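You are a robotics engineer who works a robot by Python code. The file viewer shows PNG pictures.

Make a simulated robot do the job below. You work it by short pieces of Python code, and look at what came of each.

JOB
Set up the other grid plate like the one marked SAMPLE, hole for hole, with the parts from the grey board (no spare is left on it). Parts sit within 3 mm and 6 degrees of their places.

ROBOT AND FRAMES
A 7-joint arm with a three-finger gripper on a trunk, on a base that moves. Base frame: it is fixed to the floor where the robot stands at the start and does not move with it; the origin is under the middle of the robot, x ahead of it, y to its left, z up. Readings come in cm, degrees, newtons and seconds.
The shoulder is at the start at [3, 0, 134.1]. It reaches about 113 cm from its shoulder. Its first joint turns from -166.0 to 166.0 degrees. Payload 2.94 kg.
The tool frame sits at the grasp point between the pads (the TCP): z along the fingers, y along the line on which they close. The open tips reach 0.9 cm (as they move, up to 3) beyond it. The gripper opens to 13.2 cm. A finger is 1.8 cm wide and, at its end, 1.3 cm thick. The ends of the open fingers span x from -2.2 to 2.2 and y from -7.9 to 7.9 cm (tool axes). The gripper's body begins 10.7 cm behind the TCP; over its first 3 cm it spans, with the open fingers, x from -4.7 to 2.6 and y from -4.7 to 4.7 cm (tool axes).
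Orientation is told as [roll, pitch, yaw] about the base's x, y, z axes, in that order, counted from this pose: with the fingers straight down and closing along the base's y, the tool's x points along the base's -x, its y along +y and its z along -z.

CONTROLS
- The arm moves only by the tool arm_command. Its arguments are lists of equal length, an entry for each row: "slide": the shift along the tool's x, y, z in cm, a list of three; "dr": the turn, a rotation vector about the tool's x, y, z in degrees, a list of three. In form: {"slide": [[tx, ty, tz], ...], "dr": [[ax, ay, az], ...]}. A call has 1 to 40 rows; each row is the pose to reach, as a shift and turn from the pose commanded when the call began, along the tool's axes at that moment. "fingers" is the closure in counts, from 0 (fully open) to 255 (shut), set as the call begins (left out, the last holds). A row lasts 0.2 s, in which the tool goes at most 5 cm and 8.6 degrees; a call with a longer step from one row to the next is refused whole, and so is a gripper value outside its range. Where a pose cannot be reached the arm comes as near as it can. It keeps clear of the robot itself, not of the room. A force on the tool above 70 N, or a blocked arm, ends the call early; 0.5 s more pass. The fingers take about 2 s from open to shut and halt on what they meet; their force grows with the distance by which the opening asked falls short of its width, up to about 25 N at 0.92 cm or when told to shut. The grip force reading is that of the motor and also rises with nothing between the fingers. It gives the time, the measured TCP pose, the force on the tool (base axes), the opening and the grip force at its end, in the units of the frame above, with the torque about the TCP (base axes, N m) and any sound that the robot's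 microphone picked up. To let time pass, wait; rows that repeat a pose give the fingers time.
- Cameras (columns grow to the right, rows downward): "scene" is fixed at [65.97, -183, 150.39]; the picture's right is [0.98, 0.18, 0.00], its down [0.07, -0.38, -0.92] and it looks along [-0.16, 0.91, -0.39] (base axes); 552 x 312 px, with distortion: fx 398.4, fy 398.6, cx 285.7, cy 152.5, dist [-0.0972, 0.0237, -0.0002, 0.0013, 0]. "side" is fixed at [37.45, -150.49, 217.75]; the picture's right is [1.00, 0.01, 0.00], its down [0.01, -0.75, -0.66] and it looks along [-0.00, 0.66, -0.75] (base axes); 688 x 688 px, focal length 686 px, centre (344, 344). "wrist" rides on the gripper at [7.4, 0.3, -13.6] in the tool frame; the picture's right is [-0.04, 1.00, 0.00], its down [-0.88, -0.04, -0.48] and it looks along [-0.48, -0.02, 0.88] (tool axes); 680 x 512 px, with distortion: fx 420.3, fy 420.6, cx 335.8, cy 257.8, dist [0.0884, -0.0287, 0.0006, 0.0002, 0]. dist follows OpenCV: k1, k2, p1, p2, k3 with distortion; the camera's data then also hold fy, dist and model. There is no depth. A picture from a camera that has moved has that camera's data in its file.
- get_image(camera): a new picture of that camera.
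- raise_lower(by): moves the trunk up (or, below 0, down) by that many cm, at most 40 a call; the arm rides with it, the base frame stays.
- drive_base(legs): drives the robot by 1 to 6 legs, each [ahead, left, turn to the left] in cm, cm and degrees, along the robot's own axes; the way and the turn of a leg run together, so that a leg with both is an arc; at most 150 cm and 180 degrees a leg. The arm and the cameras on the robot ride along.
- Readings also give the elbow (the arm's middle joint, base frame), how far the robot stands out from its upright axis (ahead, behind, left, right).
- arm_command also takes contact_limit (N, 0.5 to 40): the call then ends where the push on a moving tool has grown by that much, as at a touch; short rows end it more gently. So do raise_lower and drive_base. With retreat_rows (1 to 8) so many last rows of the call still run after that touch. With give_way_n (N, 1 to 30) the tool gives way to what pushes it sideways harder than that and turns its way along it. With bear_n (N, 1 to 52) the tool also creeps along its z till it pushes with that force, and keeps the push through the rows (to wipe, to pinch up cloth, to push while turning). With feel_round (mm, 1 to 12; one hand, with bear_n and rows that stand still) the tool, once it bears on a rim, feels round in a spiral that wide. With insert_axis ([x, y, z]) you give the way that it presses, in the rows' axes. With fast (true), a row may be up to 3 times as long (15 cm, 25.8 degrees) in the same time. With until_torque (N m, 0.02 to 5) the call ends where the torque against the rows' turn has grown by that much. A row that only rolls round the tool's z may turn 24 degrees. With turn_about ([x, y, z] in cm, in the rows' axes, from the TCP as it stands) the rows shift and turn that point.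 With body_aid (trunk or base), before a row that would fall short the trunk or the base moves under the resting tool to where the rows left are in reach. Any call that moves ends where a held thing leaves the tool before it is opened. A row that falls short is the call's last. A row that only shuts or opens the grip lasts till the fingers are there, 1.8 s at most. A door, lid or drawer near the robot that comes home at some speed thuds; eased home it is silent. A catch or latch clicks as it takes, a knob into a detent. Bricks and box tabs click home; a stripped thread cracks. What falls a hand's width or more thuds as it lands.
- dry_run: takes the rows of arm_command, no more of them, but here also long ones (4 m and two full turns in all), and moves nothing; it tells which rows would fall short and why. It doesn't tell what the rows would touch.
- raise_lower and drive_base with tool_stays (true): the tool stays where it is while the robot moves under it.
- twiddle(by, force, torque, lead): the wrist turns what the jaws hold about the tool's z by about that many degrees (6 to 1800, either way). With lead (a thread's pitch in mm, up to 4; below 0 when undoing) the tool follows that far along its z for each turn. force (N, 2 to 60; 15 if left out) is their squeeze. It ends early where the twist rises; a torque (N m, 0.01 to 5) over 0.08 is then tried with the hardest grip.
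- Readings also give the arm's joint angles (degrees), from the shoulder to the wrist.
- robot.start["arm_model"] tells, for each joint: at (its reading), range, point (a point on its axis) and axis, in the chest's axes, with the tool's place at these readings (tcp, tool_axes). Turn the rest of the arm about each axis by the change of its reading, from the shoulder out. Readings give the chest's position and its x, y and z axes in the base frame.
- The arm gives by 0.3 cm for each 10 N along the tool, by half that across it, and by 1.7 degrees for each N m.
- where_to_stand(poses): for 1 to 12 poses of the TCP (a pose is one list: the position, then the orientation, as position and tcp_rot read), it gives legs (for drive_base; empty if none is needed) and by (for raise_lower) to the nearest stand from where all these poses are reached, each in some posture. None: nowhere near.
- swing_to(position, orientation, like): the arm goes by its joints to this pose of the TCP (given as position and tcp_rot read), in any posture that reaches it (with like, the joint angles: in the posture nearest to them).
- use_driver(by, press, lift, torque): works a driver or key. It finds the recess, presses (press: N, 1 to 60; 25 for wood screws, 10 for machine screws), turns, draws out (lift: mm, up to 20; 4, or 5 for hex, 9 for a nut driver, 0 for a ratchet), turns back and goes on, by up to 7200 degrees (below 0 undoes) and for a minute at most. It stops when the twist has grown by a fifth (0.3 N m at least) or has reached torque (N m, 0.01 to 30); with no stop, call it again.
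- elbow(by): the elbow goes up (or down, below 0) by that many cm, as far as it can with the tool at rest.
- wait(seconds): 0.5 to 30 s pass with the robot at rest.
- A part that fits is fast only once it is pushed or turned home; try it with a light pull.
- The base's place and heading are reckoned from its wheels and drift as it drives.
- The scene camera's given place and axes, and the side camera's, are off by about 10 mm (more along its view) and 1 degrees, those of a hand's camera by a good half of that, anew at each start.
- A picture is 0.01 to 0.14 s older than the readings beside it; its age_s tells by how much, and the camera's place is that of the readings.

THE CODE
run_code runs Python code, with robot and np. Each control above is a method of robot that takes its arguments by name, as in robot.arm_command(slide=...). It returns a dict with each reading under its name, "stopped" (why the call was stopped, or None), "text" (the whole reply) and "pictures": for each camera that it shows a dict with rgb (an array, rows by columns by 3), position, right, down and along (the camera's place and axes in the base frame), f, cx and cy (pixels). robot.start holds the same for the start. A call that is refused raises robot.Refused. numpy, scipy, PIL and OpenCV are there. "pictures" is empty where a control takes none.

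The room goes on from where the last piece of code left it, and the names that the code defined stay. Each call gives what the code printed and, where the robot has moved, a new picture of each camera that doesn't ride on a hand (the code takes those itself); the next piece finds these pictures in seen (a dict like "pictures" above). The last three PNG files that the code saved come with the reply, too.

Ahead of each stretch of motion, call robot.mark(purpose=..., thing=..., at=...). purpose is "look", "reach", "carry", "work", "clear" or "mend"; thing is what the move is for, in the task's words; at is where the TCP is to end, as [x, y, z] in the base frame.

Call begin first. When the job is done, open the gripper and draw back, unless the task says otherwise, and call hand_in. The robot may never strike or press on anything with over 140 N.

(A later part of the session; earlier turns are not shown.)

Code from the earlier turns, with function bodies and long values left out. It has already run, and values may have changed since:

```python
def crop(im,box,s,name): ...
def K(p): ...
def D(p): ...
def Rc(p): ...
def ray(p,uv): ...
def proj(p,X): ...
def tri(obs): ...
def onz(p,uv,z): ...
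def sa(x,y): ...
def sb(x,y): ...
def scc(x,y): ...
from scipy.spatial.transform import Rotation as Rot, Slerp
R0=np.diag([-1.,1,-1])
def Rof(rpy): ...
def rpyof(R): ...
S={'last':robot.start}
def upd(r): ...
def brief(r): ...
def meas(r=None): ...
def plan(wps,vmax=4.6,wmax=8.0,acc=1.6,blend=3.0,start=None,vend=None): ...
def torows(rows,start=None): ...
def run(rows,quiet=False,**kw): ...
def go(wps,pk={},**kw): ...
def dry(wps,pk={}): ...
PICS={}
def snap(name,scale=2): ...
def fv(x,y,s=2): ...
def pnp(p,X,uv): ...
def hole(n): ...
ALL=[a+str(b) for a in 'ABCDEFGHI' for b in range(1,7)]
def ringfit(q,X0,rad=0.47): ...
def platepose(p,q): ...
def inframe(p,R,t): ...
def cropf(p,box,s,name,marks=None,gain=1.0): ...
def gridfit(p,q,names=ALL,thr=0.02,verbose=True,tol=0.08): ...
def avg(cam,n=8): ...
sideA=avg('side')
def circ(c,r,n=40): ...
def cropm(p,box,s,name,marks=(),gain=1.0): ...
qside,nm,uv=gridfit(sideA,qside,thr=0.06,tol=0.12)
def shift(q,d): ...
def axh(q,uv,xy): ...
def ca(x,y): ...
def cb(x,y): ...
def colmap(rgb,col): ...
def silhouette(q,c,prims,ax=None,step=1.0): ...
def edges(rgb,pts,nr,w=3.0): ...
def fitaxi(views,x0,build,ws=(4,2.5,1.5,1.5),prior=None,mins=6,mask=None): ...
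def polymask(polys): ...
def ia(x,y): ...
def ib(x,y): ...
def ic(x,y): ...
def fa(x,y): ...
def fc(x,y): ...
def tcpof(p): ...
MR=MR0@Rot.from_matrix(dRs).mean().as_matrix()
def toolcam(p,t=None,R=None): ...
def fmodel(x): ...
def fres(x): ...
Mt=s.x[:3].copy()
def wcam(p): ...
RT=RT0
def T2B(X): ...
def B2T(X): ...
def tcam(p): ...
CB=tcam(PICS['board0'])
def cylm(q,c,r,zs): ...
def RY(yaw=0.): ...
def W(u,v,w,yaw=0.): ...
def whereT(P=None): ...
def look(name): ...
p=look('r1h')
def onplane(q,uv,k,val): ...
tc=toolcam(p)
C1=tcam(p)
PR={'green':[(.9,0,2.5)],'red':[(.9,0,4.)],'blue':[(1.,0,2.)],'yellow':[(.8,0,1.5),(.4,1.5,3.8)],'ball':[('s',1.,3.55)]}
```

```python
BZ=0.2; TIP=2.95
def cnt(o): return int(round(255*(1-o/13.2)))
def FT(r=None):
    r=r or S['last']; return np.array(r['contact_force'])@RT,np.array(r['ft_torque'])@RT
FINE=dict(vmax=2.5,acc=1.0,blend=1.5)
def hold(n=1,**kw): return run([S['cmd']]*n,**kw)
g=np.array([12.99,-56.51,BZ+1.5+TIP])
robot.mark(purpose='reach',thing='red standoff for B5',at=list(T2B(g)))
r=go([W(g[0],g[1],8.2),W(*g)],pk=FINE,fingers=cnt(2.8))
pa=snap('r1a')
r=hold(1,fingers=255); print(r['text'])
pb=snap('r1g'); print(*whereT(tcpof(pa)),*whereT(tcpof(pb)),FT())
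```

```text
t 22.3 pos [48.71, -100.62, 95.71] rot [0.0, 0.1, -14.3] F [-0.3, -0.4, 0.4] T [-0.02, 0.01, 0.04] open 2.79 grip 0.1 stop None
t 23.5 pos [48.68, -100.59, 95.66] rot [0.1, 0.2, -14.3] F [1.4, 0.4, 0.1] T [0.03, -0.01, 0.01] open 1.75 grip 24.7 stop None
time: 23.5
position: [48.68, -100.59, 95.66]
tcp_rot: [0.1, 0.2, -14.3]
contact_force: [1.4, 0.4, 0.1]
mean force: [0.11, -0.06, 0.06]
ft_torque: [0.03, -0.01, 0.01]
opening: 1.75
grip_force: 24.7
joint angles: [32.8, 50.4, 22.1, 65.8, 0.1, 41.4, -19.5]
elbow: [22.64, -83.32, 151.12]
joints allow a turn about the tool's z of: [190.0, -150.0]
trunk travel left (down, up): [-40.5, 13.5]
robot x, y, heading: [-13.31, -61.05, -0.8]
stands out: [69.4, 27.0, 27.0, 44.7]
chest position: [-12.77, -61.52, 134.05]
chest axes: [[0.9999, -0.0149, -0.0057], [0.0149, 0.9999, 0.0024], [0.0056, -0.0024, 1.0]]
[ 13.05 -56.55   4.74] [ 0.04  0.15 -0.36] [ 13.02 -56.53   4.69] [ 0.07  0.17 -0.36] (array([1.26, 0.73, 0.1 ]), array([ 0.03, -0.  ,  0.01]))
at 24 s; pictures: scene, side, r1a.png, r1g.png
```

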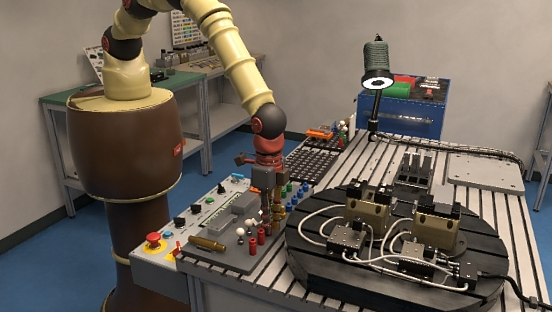

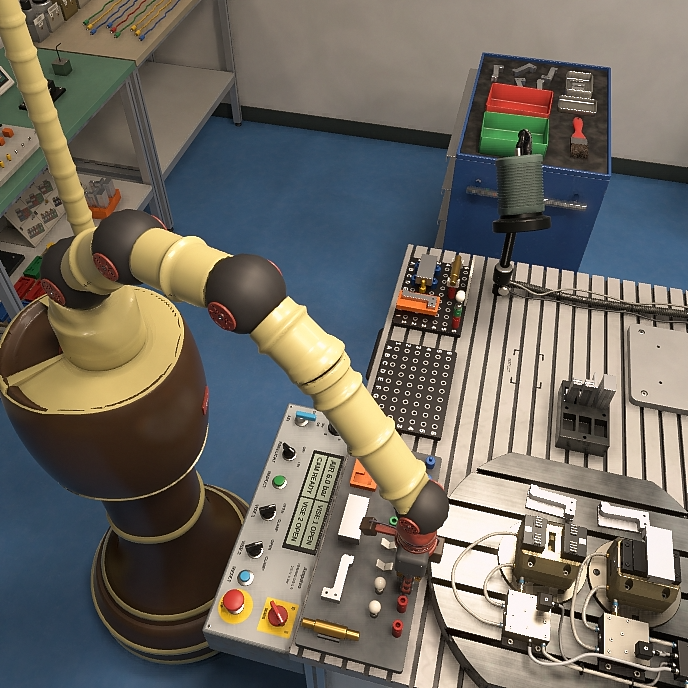

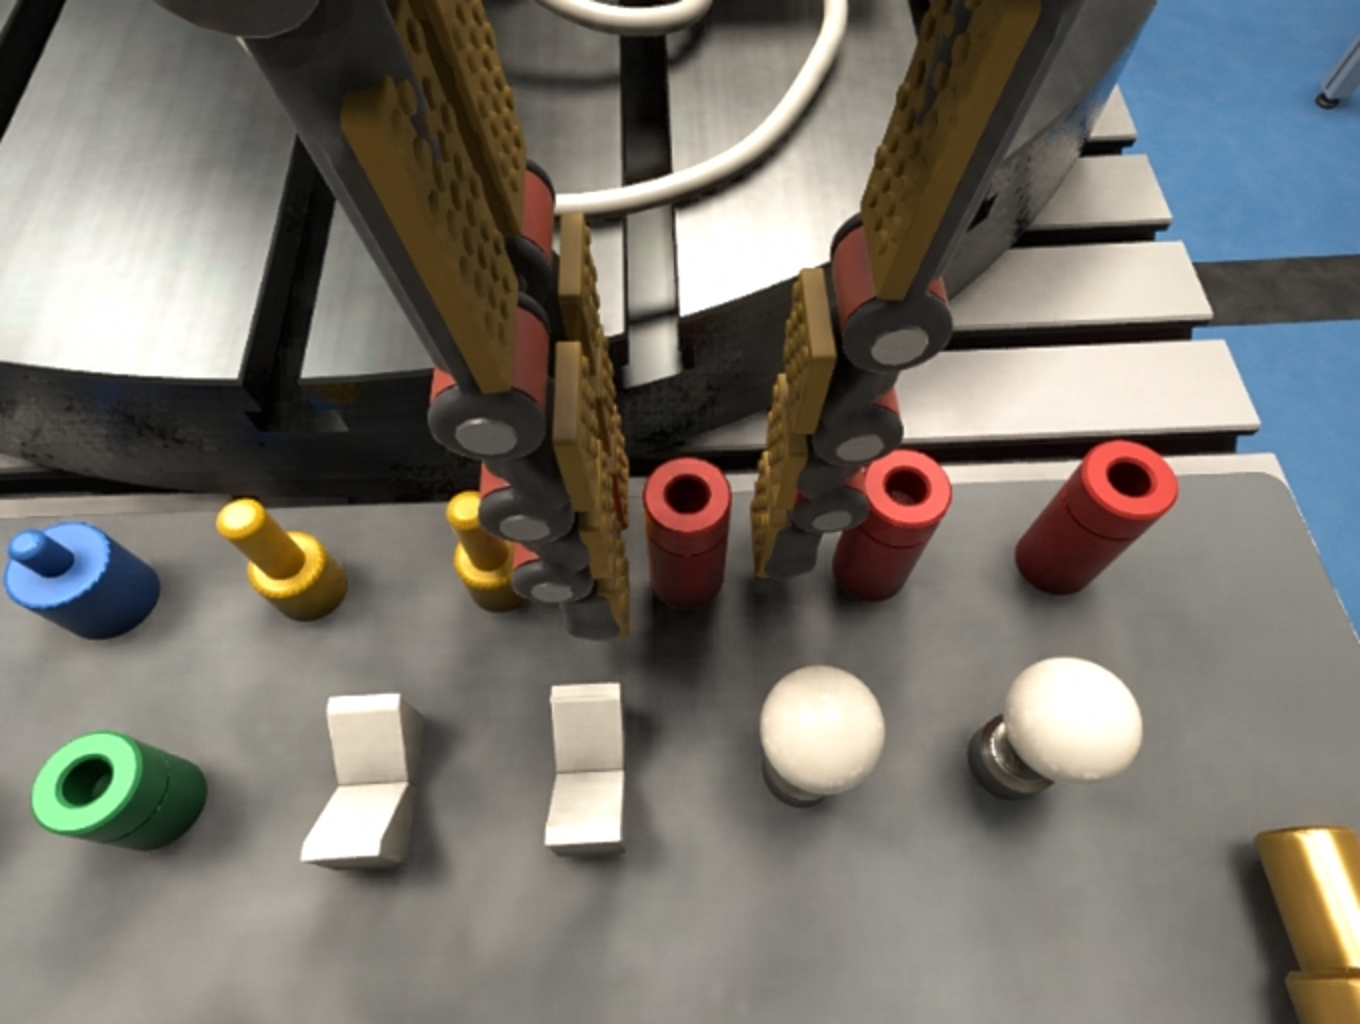

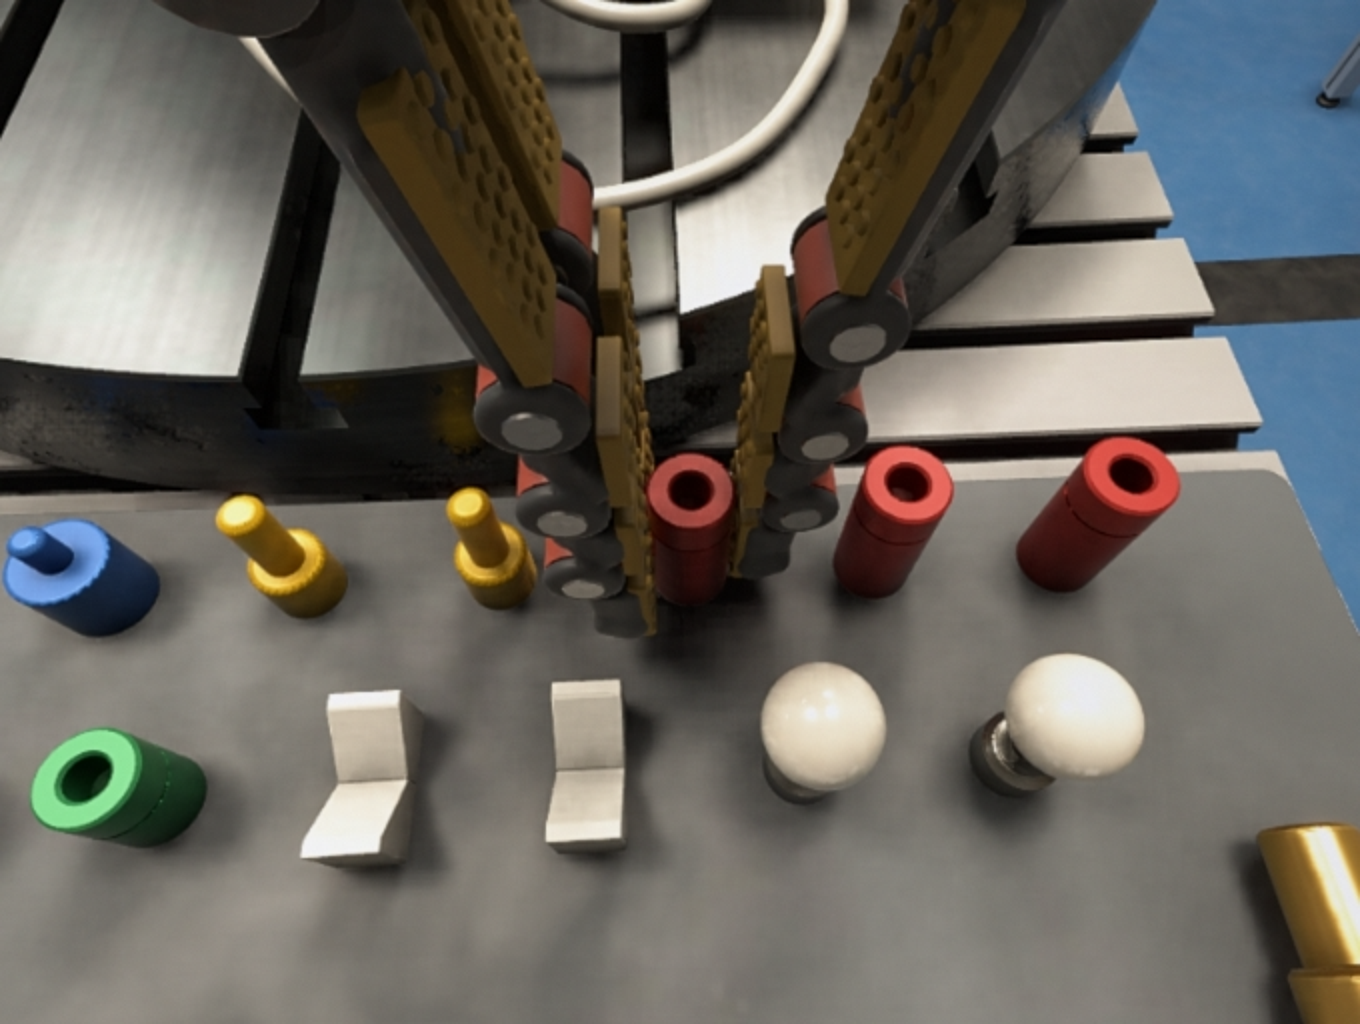

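```python
import time
pg=snap('r1g')
robot.mark(purpose='carry',thing='red standoff to B5',at=list(T2B(hole('B5')+[0,0,1.5+TIP])))
P,R=S['cmd']
r=go([(P+[0,0,2.2],R)],pk=dict(vmax=0.5,acc=0.5),contact_limit=15); print(r['text'])
time.sleep(.3)
pl=snap('r1l')
cropf(pg,(560,420,820,700),6,'a.png',gain=1.5);cropf(pl,(560,420,820,700),6,'b.png',gain=1.5);
```

```text
t 25.2 pos [48.7, -100.59, 97.97] rot [0.1, 0.2, -14.3] F [0.1, 0.1, -0.9] T [-0.01, 0.02, -0.02] open 1.75 grip 24.8 stop None
time: 25.2
position: [48.7, -100.59, 97.97]
tcp_rot: [0.1, 0.2, -14.3]
contact_force: [0.1, 0.1, -0.9]
ft_torque: [-0.01, 0.02, -0.02]
opening: 1.75
grip_force: 24.8
joint angles: [32.8, 48.2, 22.0, 67.1, 0.1, 42.6, -19.5]
elbow: [22.02, -82.97, 152.69]
joints allow a turn about the tool's z of: [190.0, -150.0]
trunk travel left (down, up): [-40.5, 13.5]
robot x, y, heading: [-13.31, -61.05, -0.8]
stands out: [69.3, 27.0, 27.0, 44.7]
chest position: [-12.79, -61.52, 134.05]
chest axes: [[0.9999, -0.0149, -0.0055], [0.0149, 0.9999, 0.0024], [0.0055, -0.0024, 1.0]]
at 25 s; pictures: scene, side, r1l.png, a.png, b.png
```

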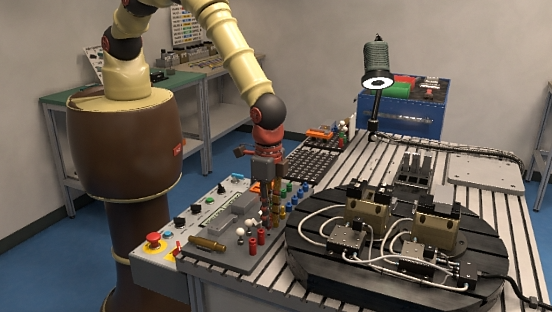

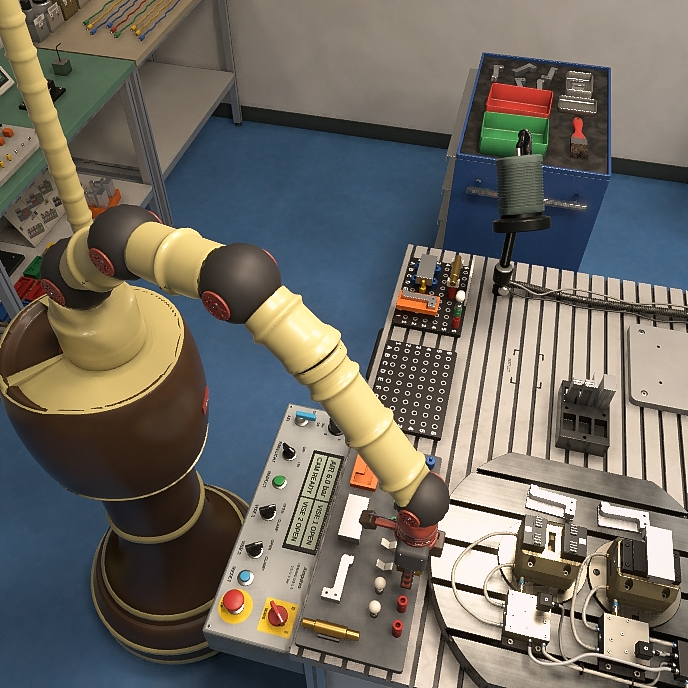

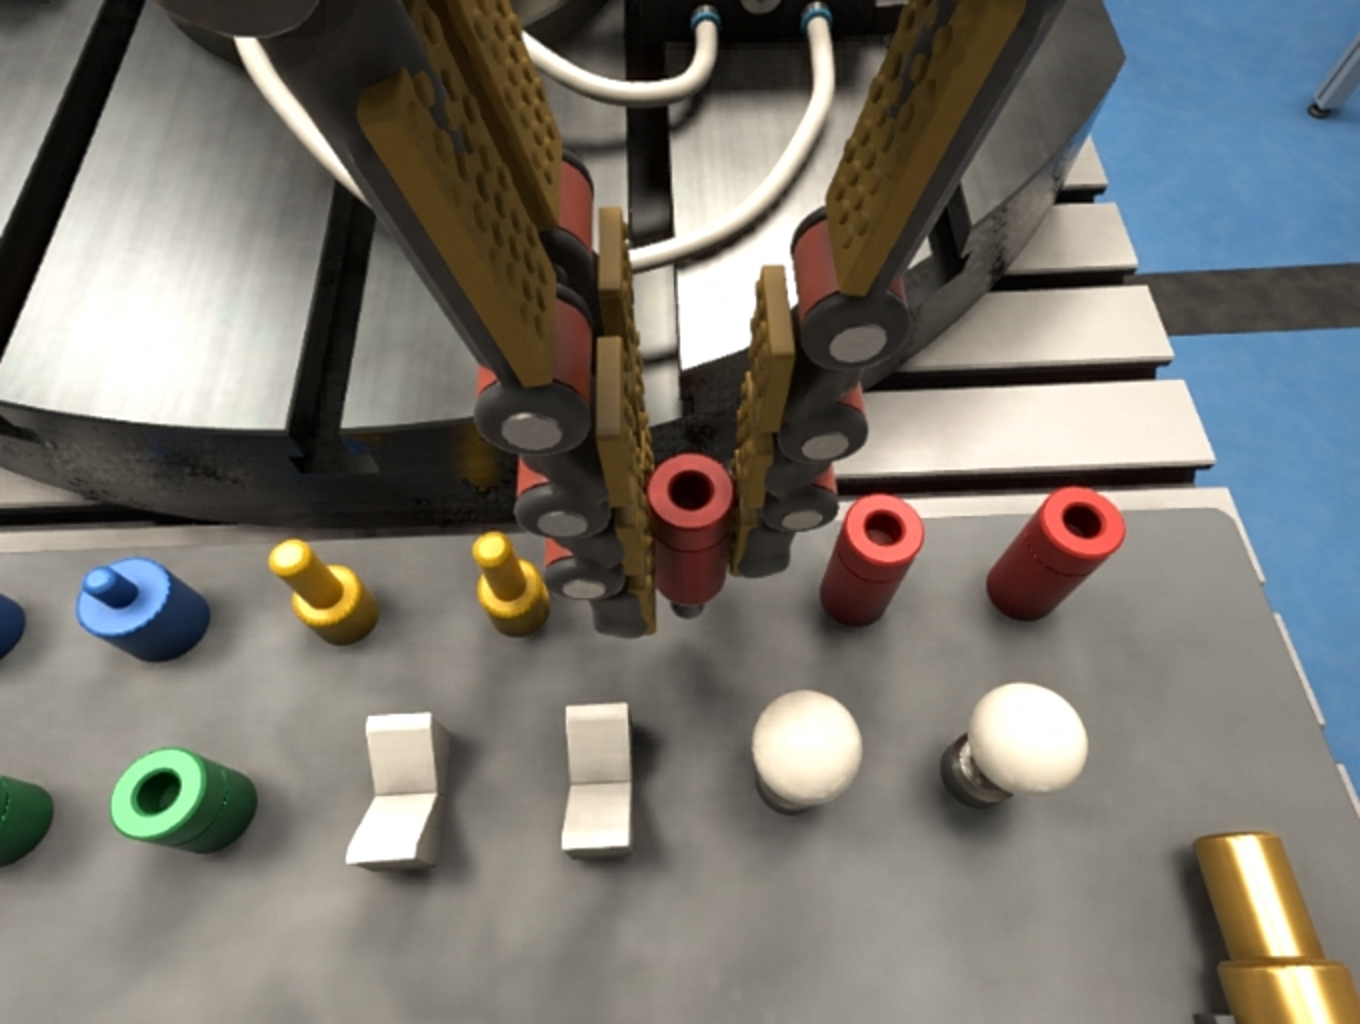

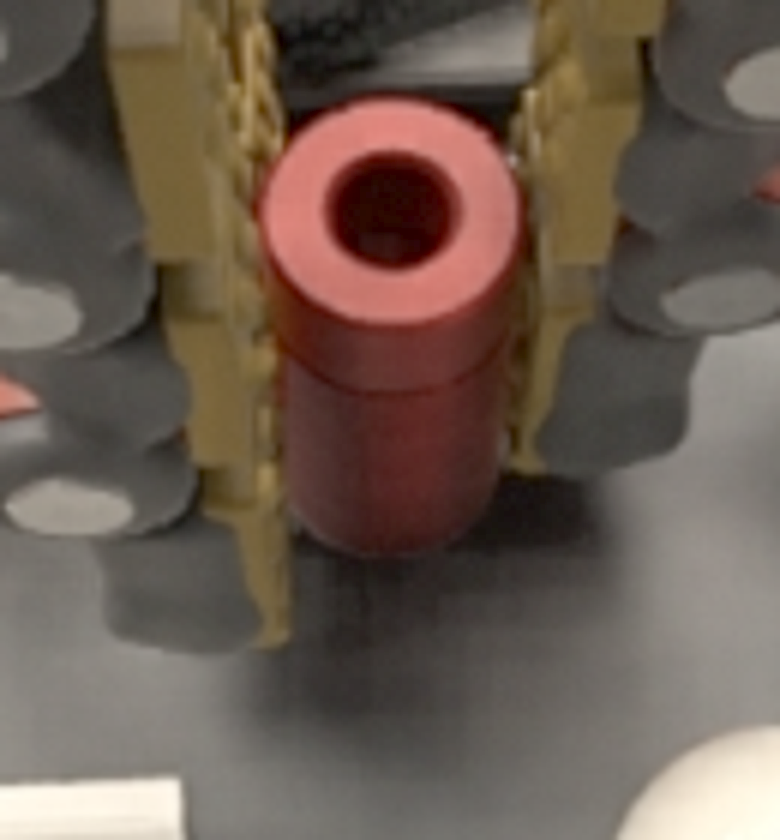

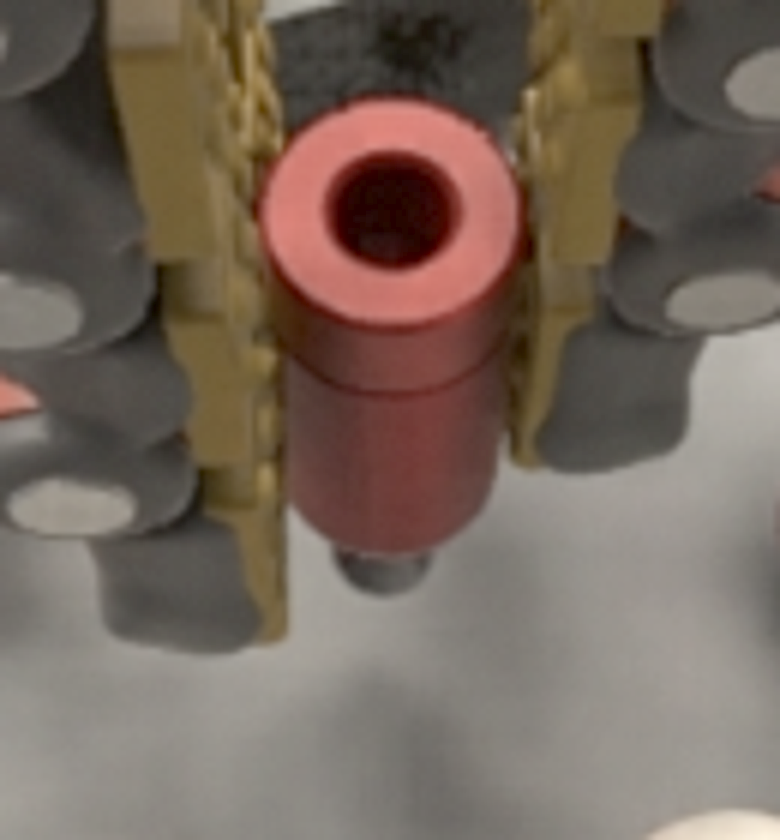

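```python
def arc(c,r,a0=0,a1=360,n=None,ax=None):
    n=n or max(6,int(abs(a1-a0)/360*r*120)); th=np.radians(np.linspace(a0,a1,n))
    P=np.c_[r*np.cos(th),r*np.sin(th),0*th]
    return np.array(c,float)+(P if ax is None else P@ax.T)
def seg(a,b,n=None):
    a,b=np.array(a,float),np.array(b,float); n=n or max(4,int(np.linalg.norm(b-a)*15))
    return a+(b-a)*np.linspace(0,1,n)[:,None]
def fitcurves(views,x0,build,ws=(3,2,1.5,1.2),prior=None,mins=5):
    """build(x) -> list of 3D polylines with a fixed point count"""
    x=np.array(x0,float)
    for w in ws:
        A=[];bb=[];Wt=[]
        cur=build(x); pert=[]
        for k in range(len(x)):
            dx=x.copy();dx[k]+=0.01;pert.append(np.vstack(build(dx)))
        for q in views:
            pts=[proj(q,c) for c in cur]; tg=np.vstack([np.gradient(a,axis=0) for a in pts]); pts=np.vstack(pts)
            nr=np.c_[tg[:,1],-tg[:,0]]; nr/=np.linalg.norm(nr,axis=1,keepdims=True)
            off,st=edges(q['rgb'],pts,nr,w); H,Wd=q['rgb'].shape[:2]
            ok=(st>mins)&(pts[:,0]>4)&(pts[:,0]<Wd-5)&(pts[:,1]>4)&(pts[:,1]<H-5)
            if 'fmask' in q: ok&=~q['fmask'][np.clip(pts[:,1].round().astype(int),0,511),np.clip(pts[:,0].round().astype(int),0,679)]
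            J=np.array([((proj(q,pp)-pts)*nr).sum(1)/0.01 for pp in pert]).T
            A.append(J[ok]);bb.append(off[ok]);Wt.append(np.minimum(st[ok],25)/25)
        A=np.vstack(A);bb=np.concatenate(bb);Wt=np.concatenate(Wt)
        d=np.zeros(len(x)); sc=w
        for it in range(14):
            rs=bb-A@d; wt=Wt/(1+(rs/sc)**2)**2; sc=max(sc*.75,0.5)
            H=A.T@(A*wt[:,None]); gq=A.T@(wt*bb)
            if prior is not None:
                Pm=np.diag(1/np.array(prior,float)**2); H=H+Pm; gq=gq+Pm@(np.array(x0)-x)
            d=np.linalg.solve(H+1e-6*np.eye(len(x)),gq)
        x=x+d
    rs=bb-A@d
    return x,(int((np.abs(rs)<0.7).sum()),len(rs),round(float(np.median(np.abs(rs))),2))
def hcam(p):
    """camera in the upright hand frame: origin TCP, u=-x, v=y, w=-z"""
    q=dict(p); q['position']=R0@Mt; q['right'],q['down'],q['along']=(R0@MR).T; return q
np.set_printoptions(precision=3)
def redc(x,h=4.0):
    c=x[:3]; t=c+[x[6],x[7],h]
    return [arc(t,x[3],n=50),arc(t,x[4],100,260,n=40),arc(t,x[4],-50,50,n=24),arc(c,x[5],130,230,n=25)]
for pp in (pg,pl):
    print(fitcurves([hcam(pp)],[0,0,-4.49,.43,.84,.88,0,0],redc,prior=[1,1,.001,1,1,1,.001,.001]),fitcurves([hcam(pp)],[0,0,-4.49,.43,.84,.88,0,0],redc,prior=[1,1,.001,1,1,.001,1,1]))
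# neighbours, to get the hand's height over the board at the grip
hq=hcam(pg)
for nm,col,x0 in [('r2','red',[0,-4.4]),('r3','red',[0,-8.8]),('y1','yellow',[0,8.8]),('b4','blue',[0,13.2]),('g4','green',[-4.6,11.0])]:
    def bld(x): return (x[:3],[(a[0]+x[3],a[1],a[2]) for a in PR[col]],None)
    print(nm,fitaxi([hq],x0+[-4.49,0],bld,ws=(3,2,1.5,1.5),prior=[1,1,.001,1]))
```

```text
(array([-0.06 ,  0.016, -4.49 ,  0.461,  0.838,  0.879, -0.   , -0.   ]), (135, 136, 0.07)) (array([-0.054,  0.031, -4.49 ,  0.461,  0.838,  0.88 , -0.006, -0.015]), (135, 136, 0.07))
(array([-0.062,  0.017, -4.49 ,  0.461,  0.837,  0.849,  0.   , -0.   ]), (132, 139, 0.08)) (array([-0.02 ,  0.027, -4.49 ,  0.461,  0.837,  0.88 , -0.042, -0.011]), (135, 139, 0.07))
r2 (array([ 0.004, -4.333, -4.49 , -0.009]), (123, 129, 0.08))
r3 (array([ 0.01 , -8.721, -4.49 , -0.013]), (156, 166, 0.06))
y1 (array([-0.103,  8.799, -4.49 , -0.049]), (84, 127, 0.47))
b4 (array([-0.105, 13.222, -4.49 , -0.012]), (119, 131, 0.07))
g4 (array([-4.674, 10.945, -4.49 , -0.047]), (128, 153, 0.29))
at 25 s; pictures: none, as the robot has not moved
```

```python
def platecam(p,names=ALL,verbose=True):
    q,nm,uv=gridfit(p,tcam(p),names=names,thr=0.012,verbose=verbose,tol=0.04); return q
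def handT(q):
    """pose of the upright hand frame in the plate frame, from the plate-frame camera q"""
    Rh=Rc(q)@(R0@MR).T; return q['position']-Rh@(R0@Mt),Rh
LOG=[]
def plook(name,names=ALL):
    time.sleep(.3); p=snap(name); q=platecam(p,names); ph,Rh=handT(q)
    a,b=whereT(tcpof(p)); LOG.append((name,p,q))
    print('hand by grid',ph,Rot.from_matrix(Rh).as_euler('xyz',degrees=True),'by reading',a,b,'asked',*whereT())
    S['cmd']=(T2B(ph),RT@Rh@R0); return p,q,ph,Rh
S['cmd']=tcpof(pl); c=whereT()[0]
h=hole('B5')
r=go([W(c[0],c[1],11),W(h[0]+.06,h[1],11),W(h[0]+.06,h[1],6.5)],pk=dict(blend=[2,4]))
p,q,ph,Rh=plook('r1p')
x,_=fitcurves([hcam(p)],[0,0,-4.5,.46,.84,.88,0,0],redc,prior=[1,1,.001,1,1,1,.001,.001]);print(x,_, 'foot',ph+Rh@x[:3])
```

```text
t 29.7 pos [58.91, -47.23, 97.29] rot [0.0, 0.0, -14.0] F [0.6, 0.3, -1.0] T [0.02, 0.01, -0.01] open 1.75 grip 24.8 stop None
33 rings, rms px 0.033
hand by grid [ 9.934 -2.428  6.451] [-0.099  0.04  -0.034] by reading [ 9.99  -2.459  6.542] [-0.096 -0.059 -0.177] asked [10.06 -2.5   6.5 ] [0. 0. 0.]
[-0.05   0.018 -4.5    0.461  0.838  0.856  0.    -0.   ] (128, 139, 0.11) foot [ 9.88  -2.417  1.951]
at 30 s; pictures: scene, side, r1p.png
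```

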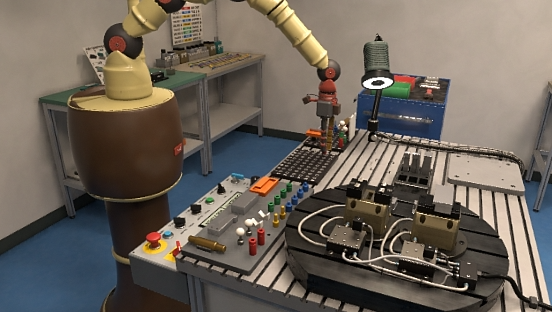

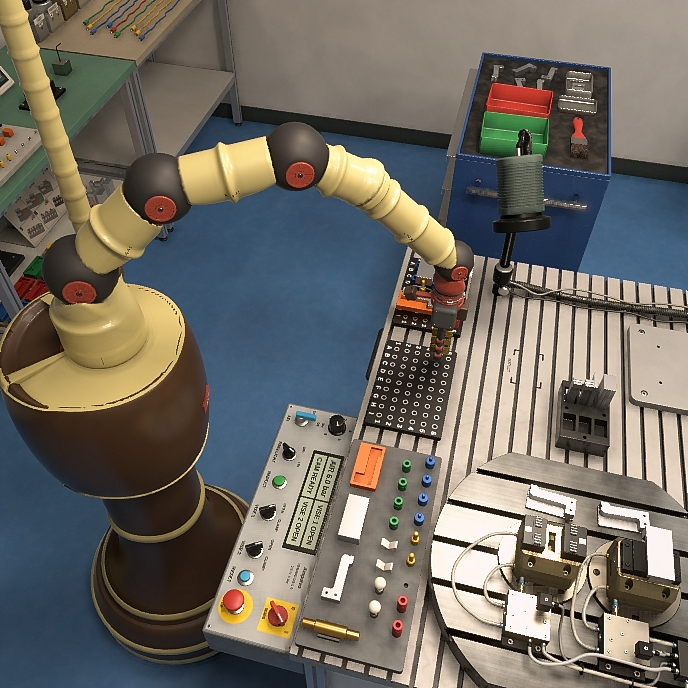

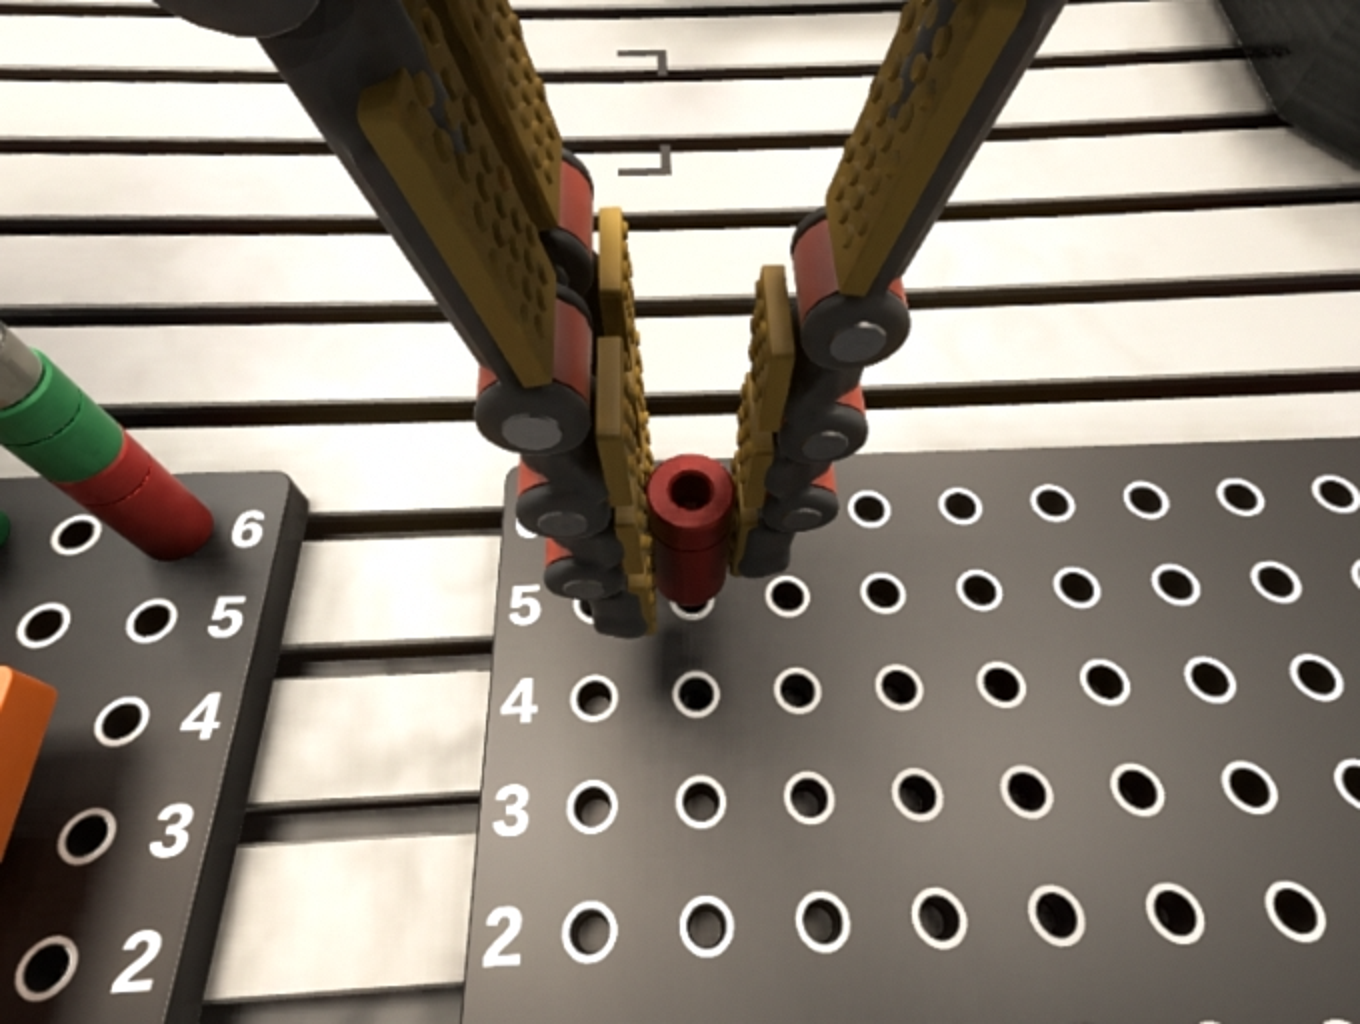

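```python
def insert_rows(ph,Rh,foot,target,Rdes=None,over=0.15,first=0.6,step=0.35):
    """rows that bring the hand-frame point foot to target, side correction first, then straight down"""
    Rdes=np.eye(3) if Rdes is None else Rdes
    end=np.array(target,float)-Rdes@foot
    Rb=RT@Rdes@R0
    z0=ph[2]-first; z1=end[2]-over
    n=max(1,int(np.ceil((z0-z1)/step)))
    mid=np.r_[ph[:2]*.25+end[:2]*.75,ph[2]-first*.4]
    return [(T2B(mid),Rb)]+[(T2B([end[0],end[1],z]),Rb) for z in np.linspace(z0,z1,n+1)]
foot=x[:3].copy()
r=run(insert_rows(ph,Rh,foot,hole('B5')),contact_limit=6); print(r['text'])
cmd=S['cmd']
p,q,ph,Rh=plook('r1i')
x,_=fitcurves([hcam(p)],[0,0,-4.5,.46,.84,.88,0,0],redc,prior=[1,1,.001,1,1,1,.001,.001]);print(x,_, 'foot',ph+Rh@x[:3])
```

```text
t 31.5 pos [59.14, -47.47, 96.5] rot [0.0, 0.0, -14.0] F [-0.7, 0.3, 0.4] T [0.03, -0.07, 0.01] open 1.75 grip 25.0 stop stopped in row 6: the force on the tool changed by as much as was asked; the commanded pose now lies on the row's line, as far along as the tool got
time: 31.5
position: [59.14, -47.47, 96.5]
tcp_rot: [0.0, 0.0, -14.0]
contact_force: [-0.7, 0.3, 0.4]
ft_torque: [0.03, -0.07, 0.01]
opening: 1.75
grip_force: 25.0
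joint angles: [-12.1, 48.8, 23.4, 65.8, -0.2, 41.5, 25.5]
elbow: [28.21, -53.5, 151.78]
joints allow a turn about the tool's z of: [140.0, -190.0]
trunk travel left (down, up): [-40.5, 13.5]
robot x, y, heading: [-13.31, -61.05, -0.8]
stands out: [78.3, 27.0, 27.0, 27.0]
chest position: [-12.56, -61.01, 134.0]
chest axes: [[0.9999, -0.0149, -0.0064], [0.0149, 0.9999, -0.0022], [0.0065, 0.0021, 1.0]]
stopped in row 6: the force on the tool changed by as much as was asked; the commanded pose now lies on the row's line, as far along as the tool got
32 rings, rms px 0.042
hand by grid [10.269 -2.53   5.461] [-0.093  0.024 -0.033] by reading [10.308 -2.501  5.478] [-0.093 -0.107  0.015] asked [10.349 -2.57   5.623] [0.   0.   0.08]
[-0.044  0.021 -4.5    0.46   0.842  0.861  0.     0.   ] (122, 139, 0.17) foot [10.223 -2.516  0.961]
at 31 s; pictures: scene, side, r1i.png
```

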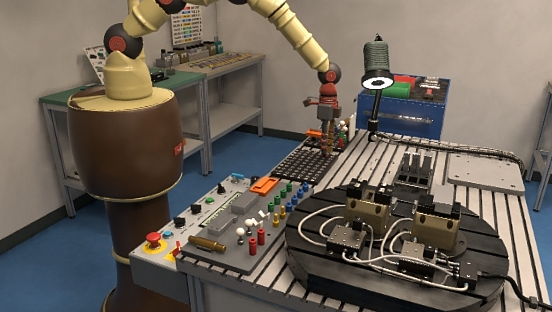

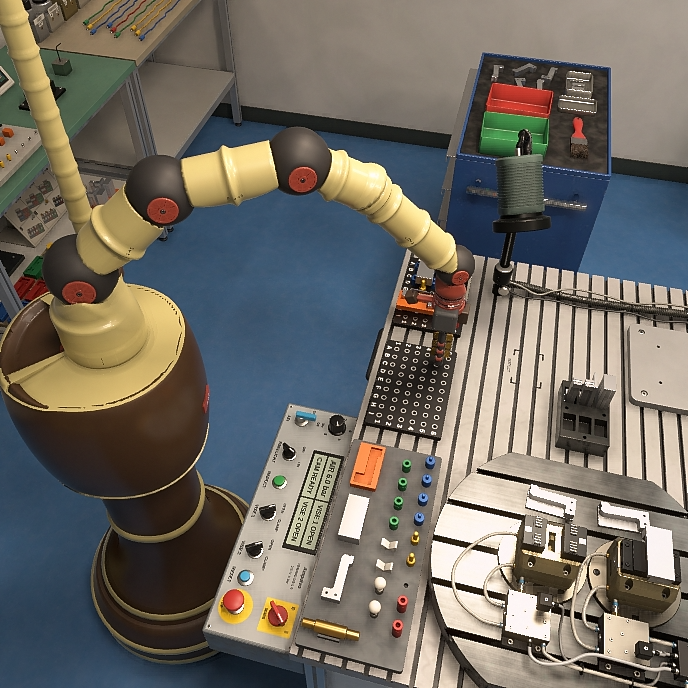

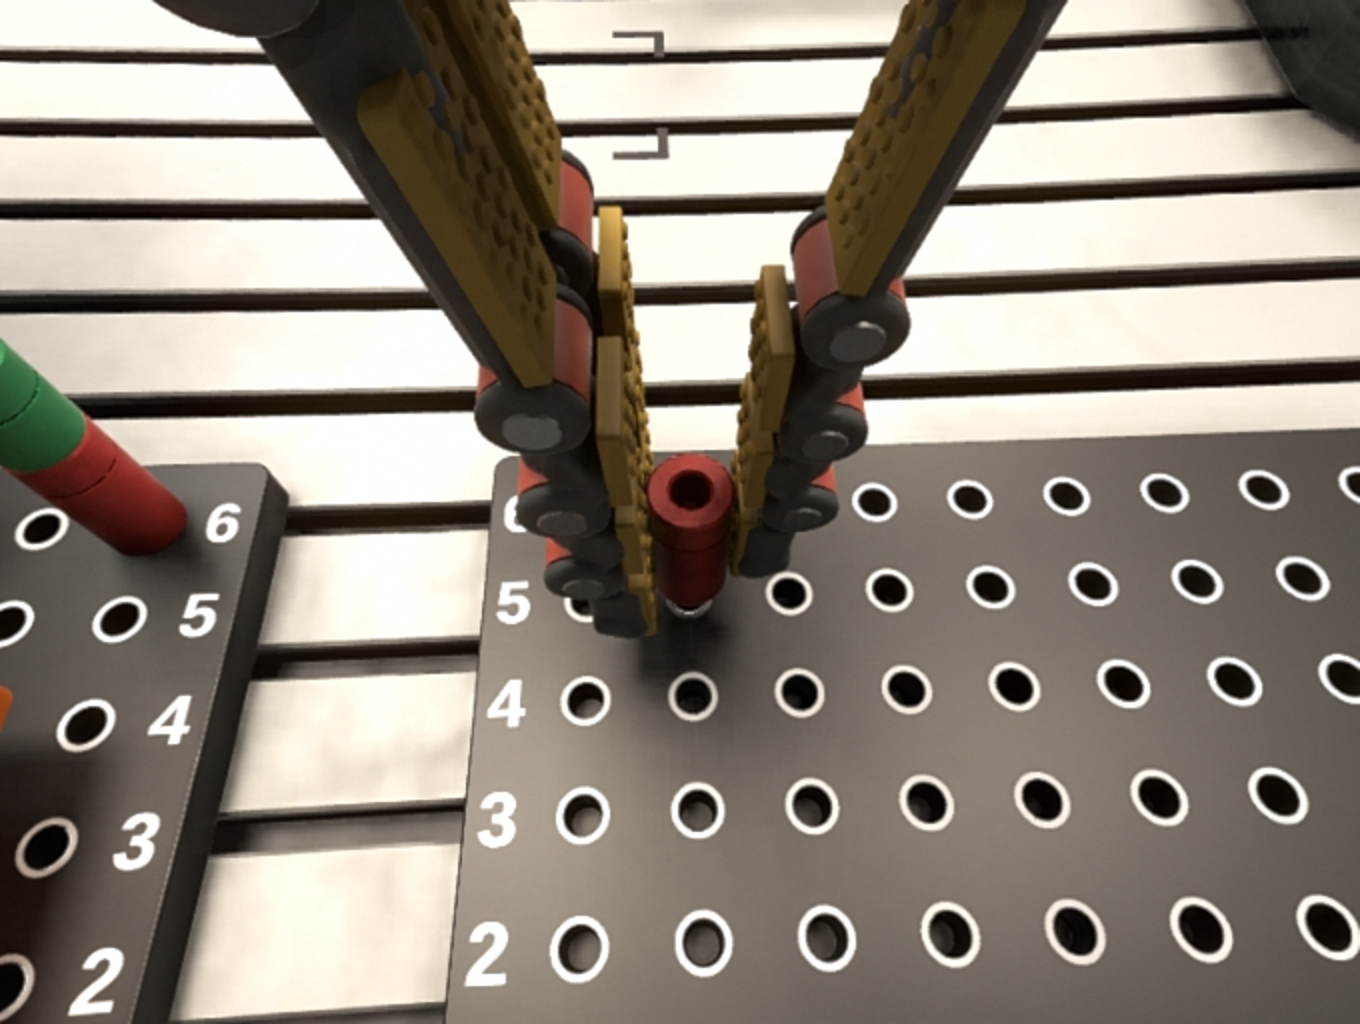

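```python
p,q,ph,Rh=plook('r1i2')
f=ph+Rh@x[:3]
cropf(p,(600,520,780,680),12,'a.png',gain=1.8)
cropf(p,(600,520,780,680),12,'b.png',[proj(q,circ(hole('B5'),.43)),proj(q,circ(hole('B5'),.6)),proj(q,circ(f,.88)),proj(q,circ(f-[0,0,1],.38))],gain=1.8);
```

```text
32 rings, rms px 0.042
hand by grid [10.269 -2.53   5.461] [-0.093  0.024 -0.033] by reading [10.308 -2.501  5.478] [-0.093 -0.107  0.015] asked [10.269 -2.53   5.461] [-0.093  0.024 -0.033]
at 31 s; pictures: r1i2.png, a.png, b.png
```

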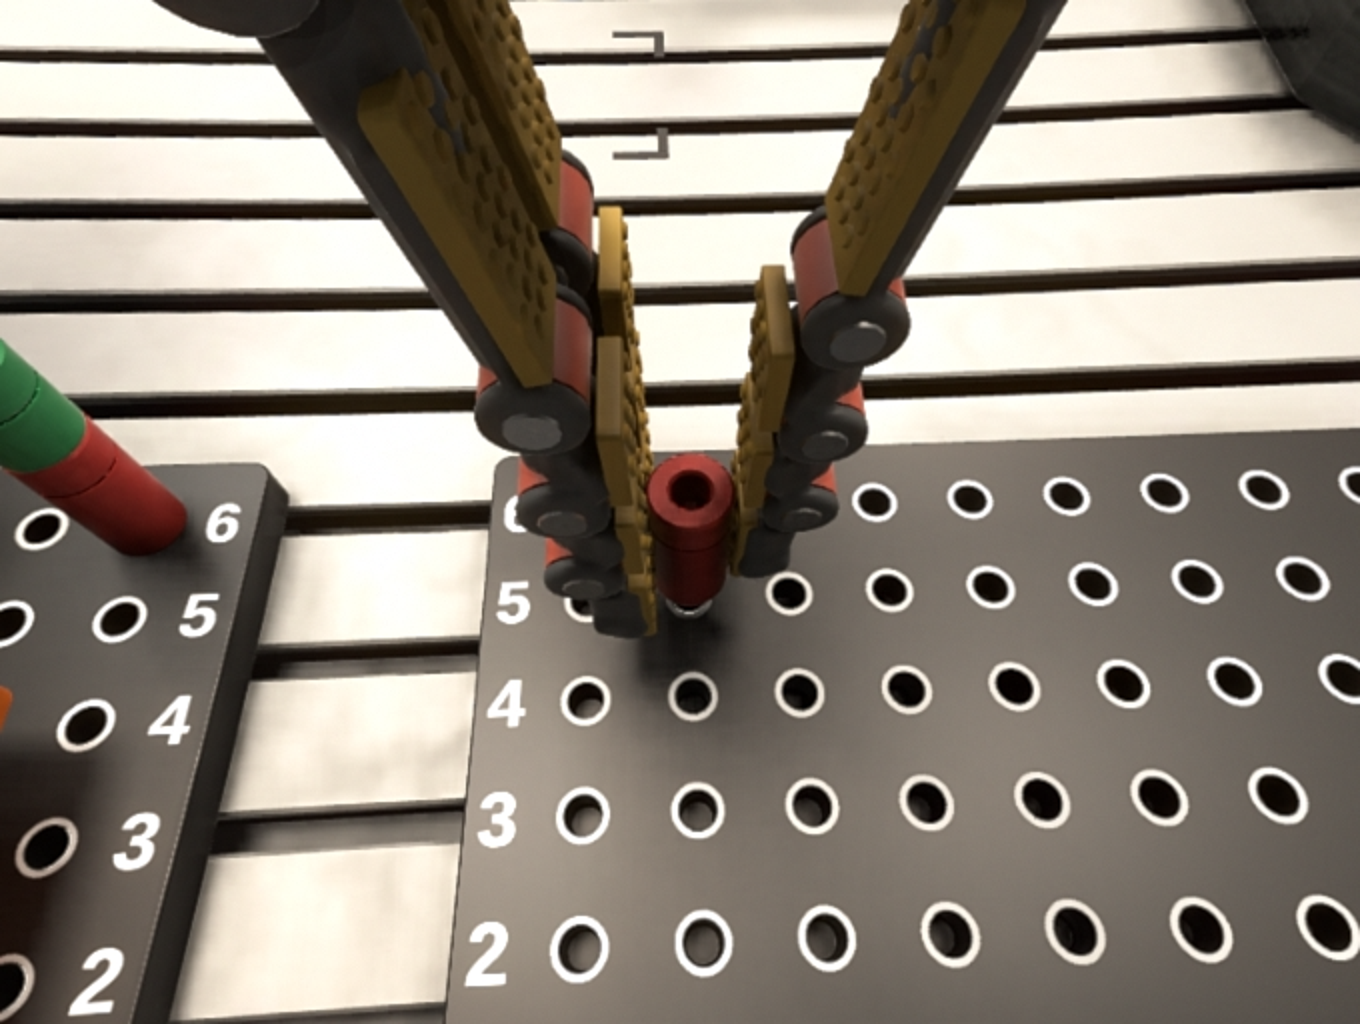

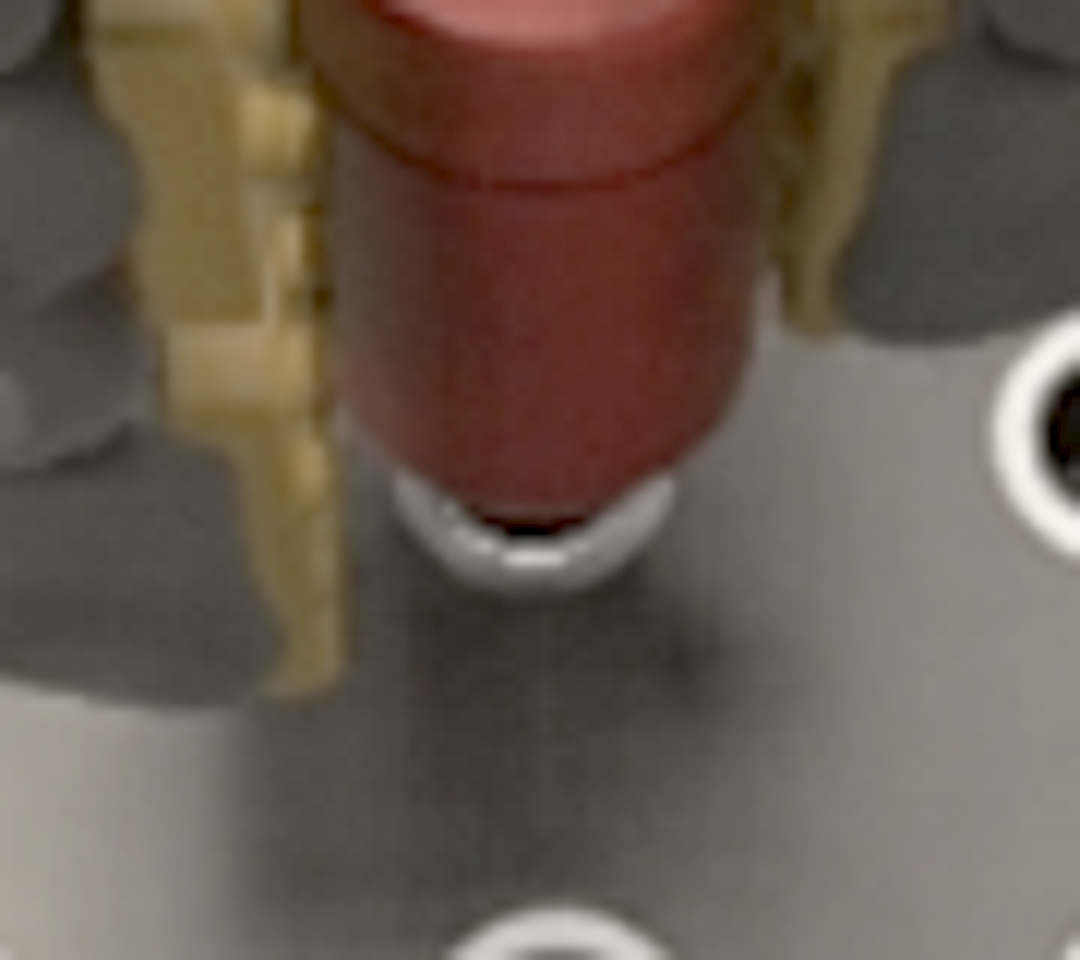

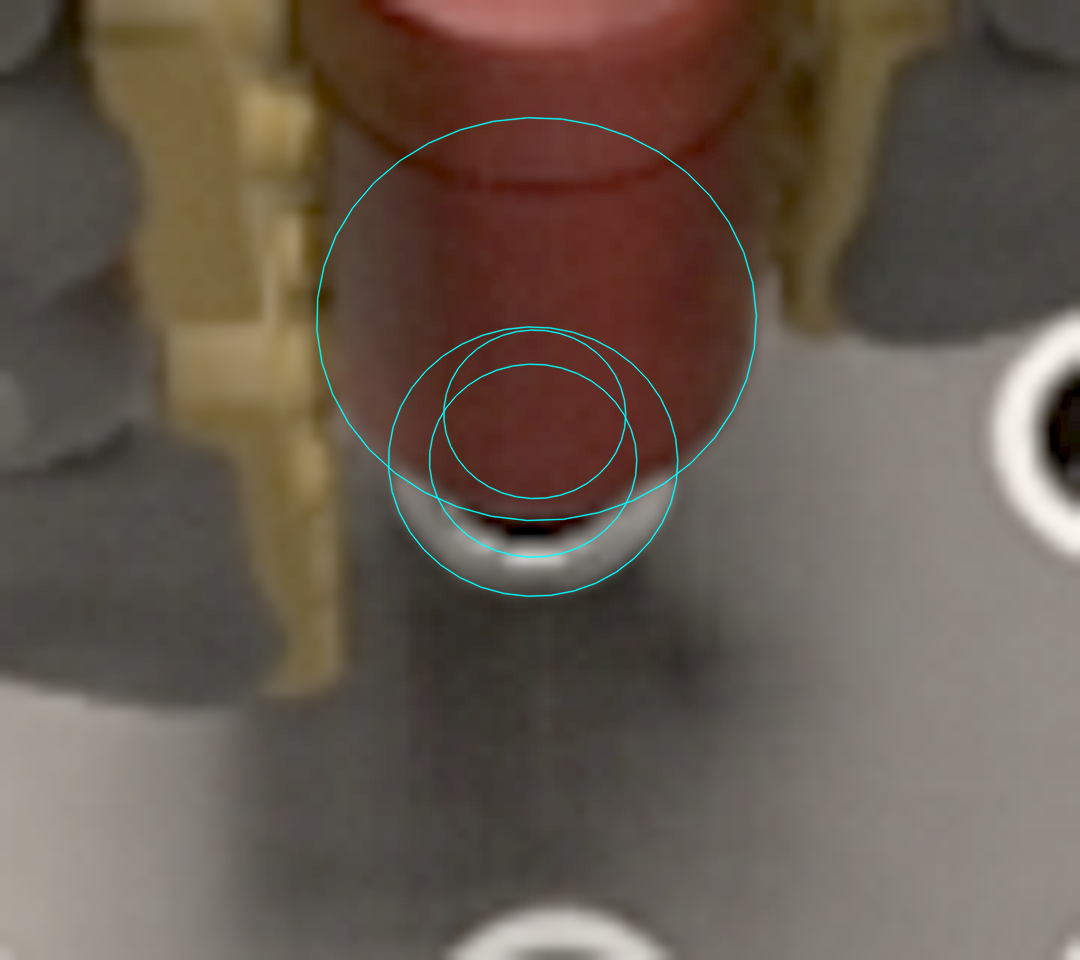

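```python
robot.mark(purpose='mend',thing='red standoff, peg on the rim of B5',at=list(T2B(hole('B5')+[0,0,5.6])))
end=hole('B5')-Rh@x[:3]
Rb=S['cmd'][1]
r=run([(T2B(ph+[-.08,0,.12]),Rb),(T2B([end[0],end[1],ph[2]+.15]),Rb)])
p,q,ph,Rh=plook('r1i3'); print('foot',ph+Rh@x[:3])
```

```text
t 32.0 pos [58.85, -47.32, 96.28] rot [0.0, 0.0, -14.0] F [0.1, -0.2, -0.5] T [-0.02, -0.01, -0.02] open 1.75 grip 25.5 stop None
31 rings, rms px 0.038
hand by grid [ 9.986 -2.557  5.436] [-0.124  0.036 -0.027] by reading [10.099 -2.569  5.415] [-0.101 -0.004 -0.134] asked [10.046 -2.514  5.611] [-0.093  0.024 -0.033]
foot [ 9.94  -2.546  0.936]
at 32 s; pictures: scene, side, r1i3.png
```

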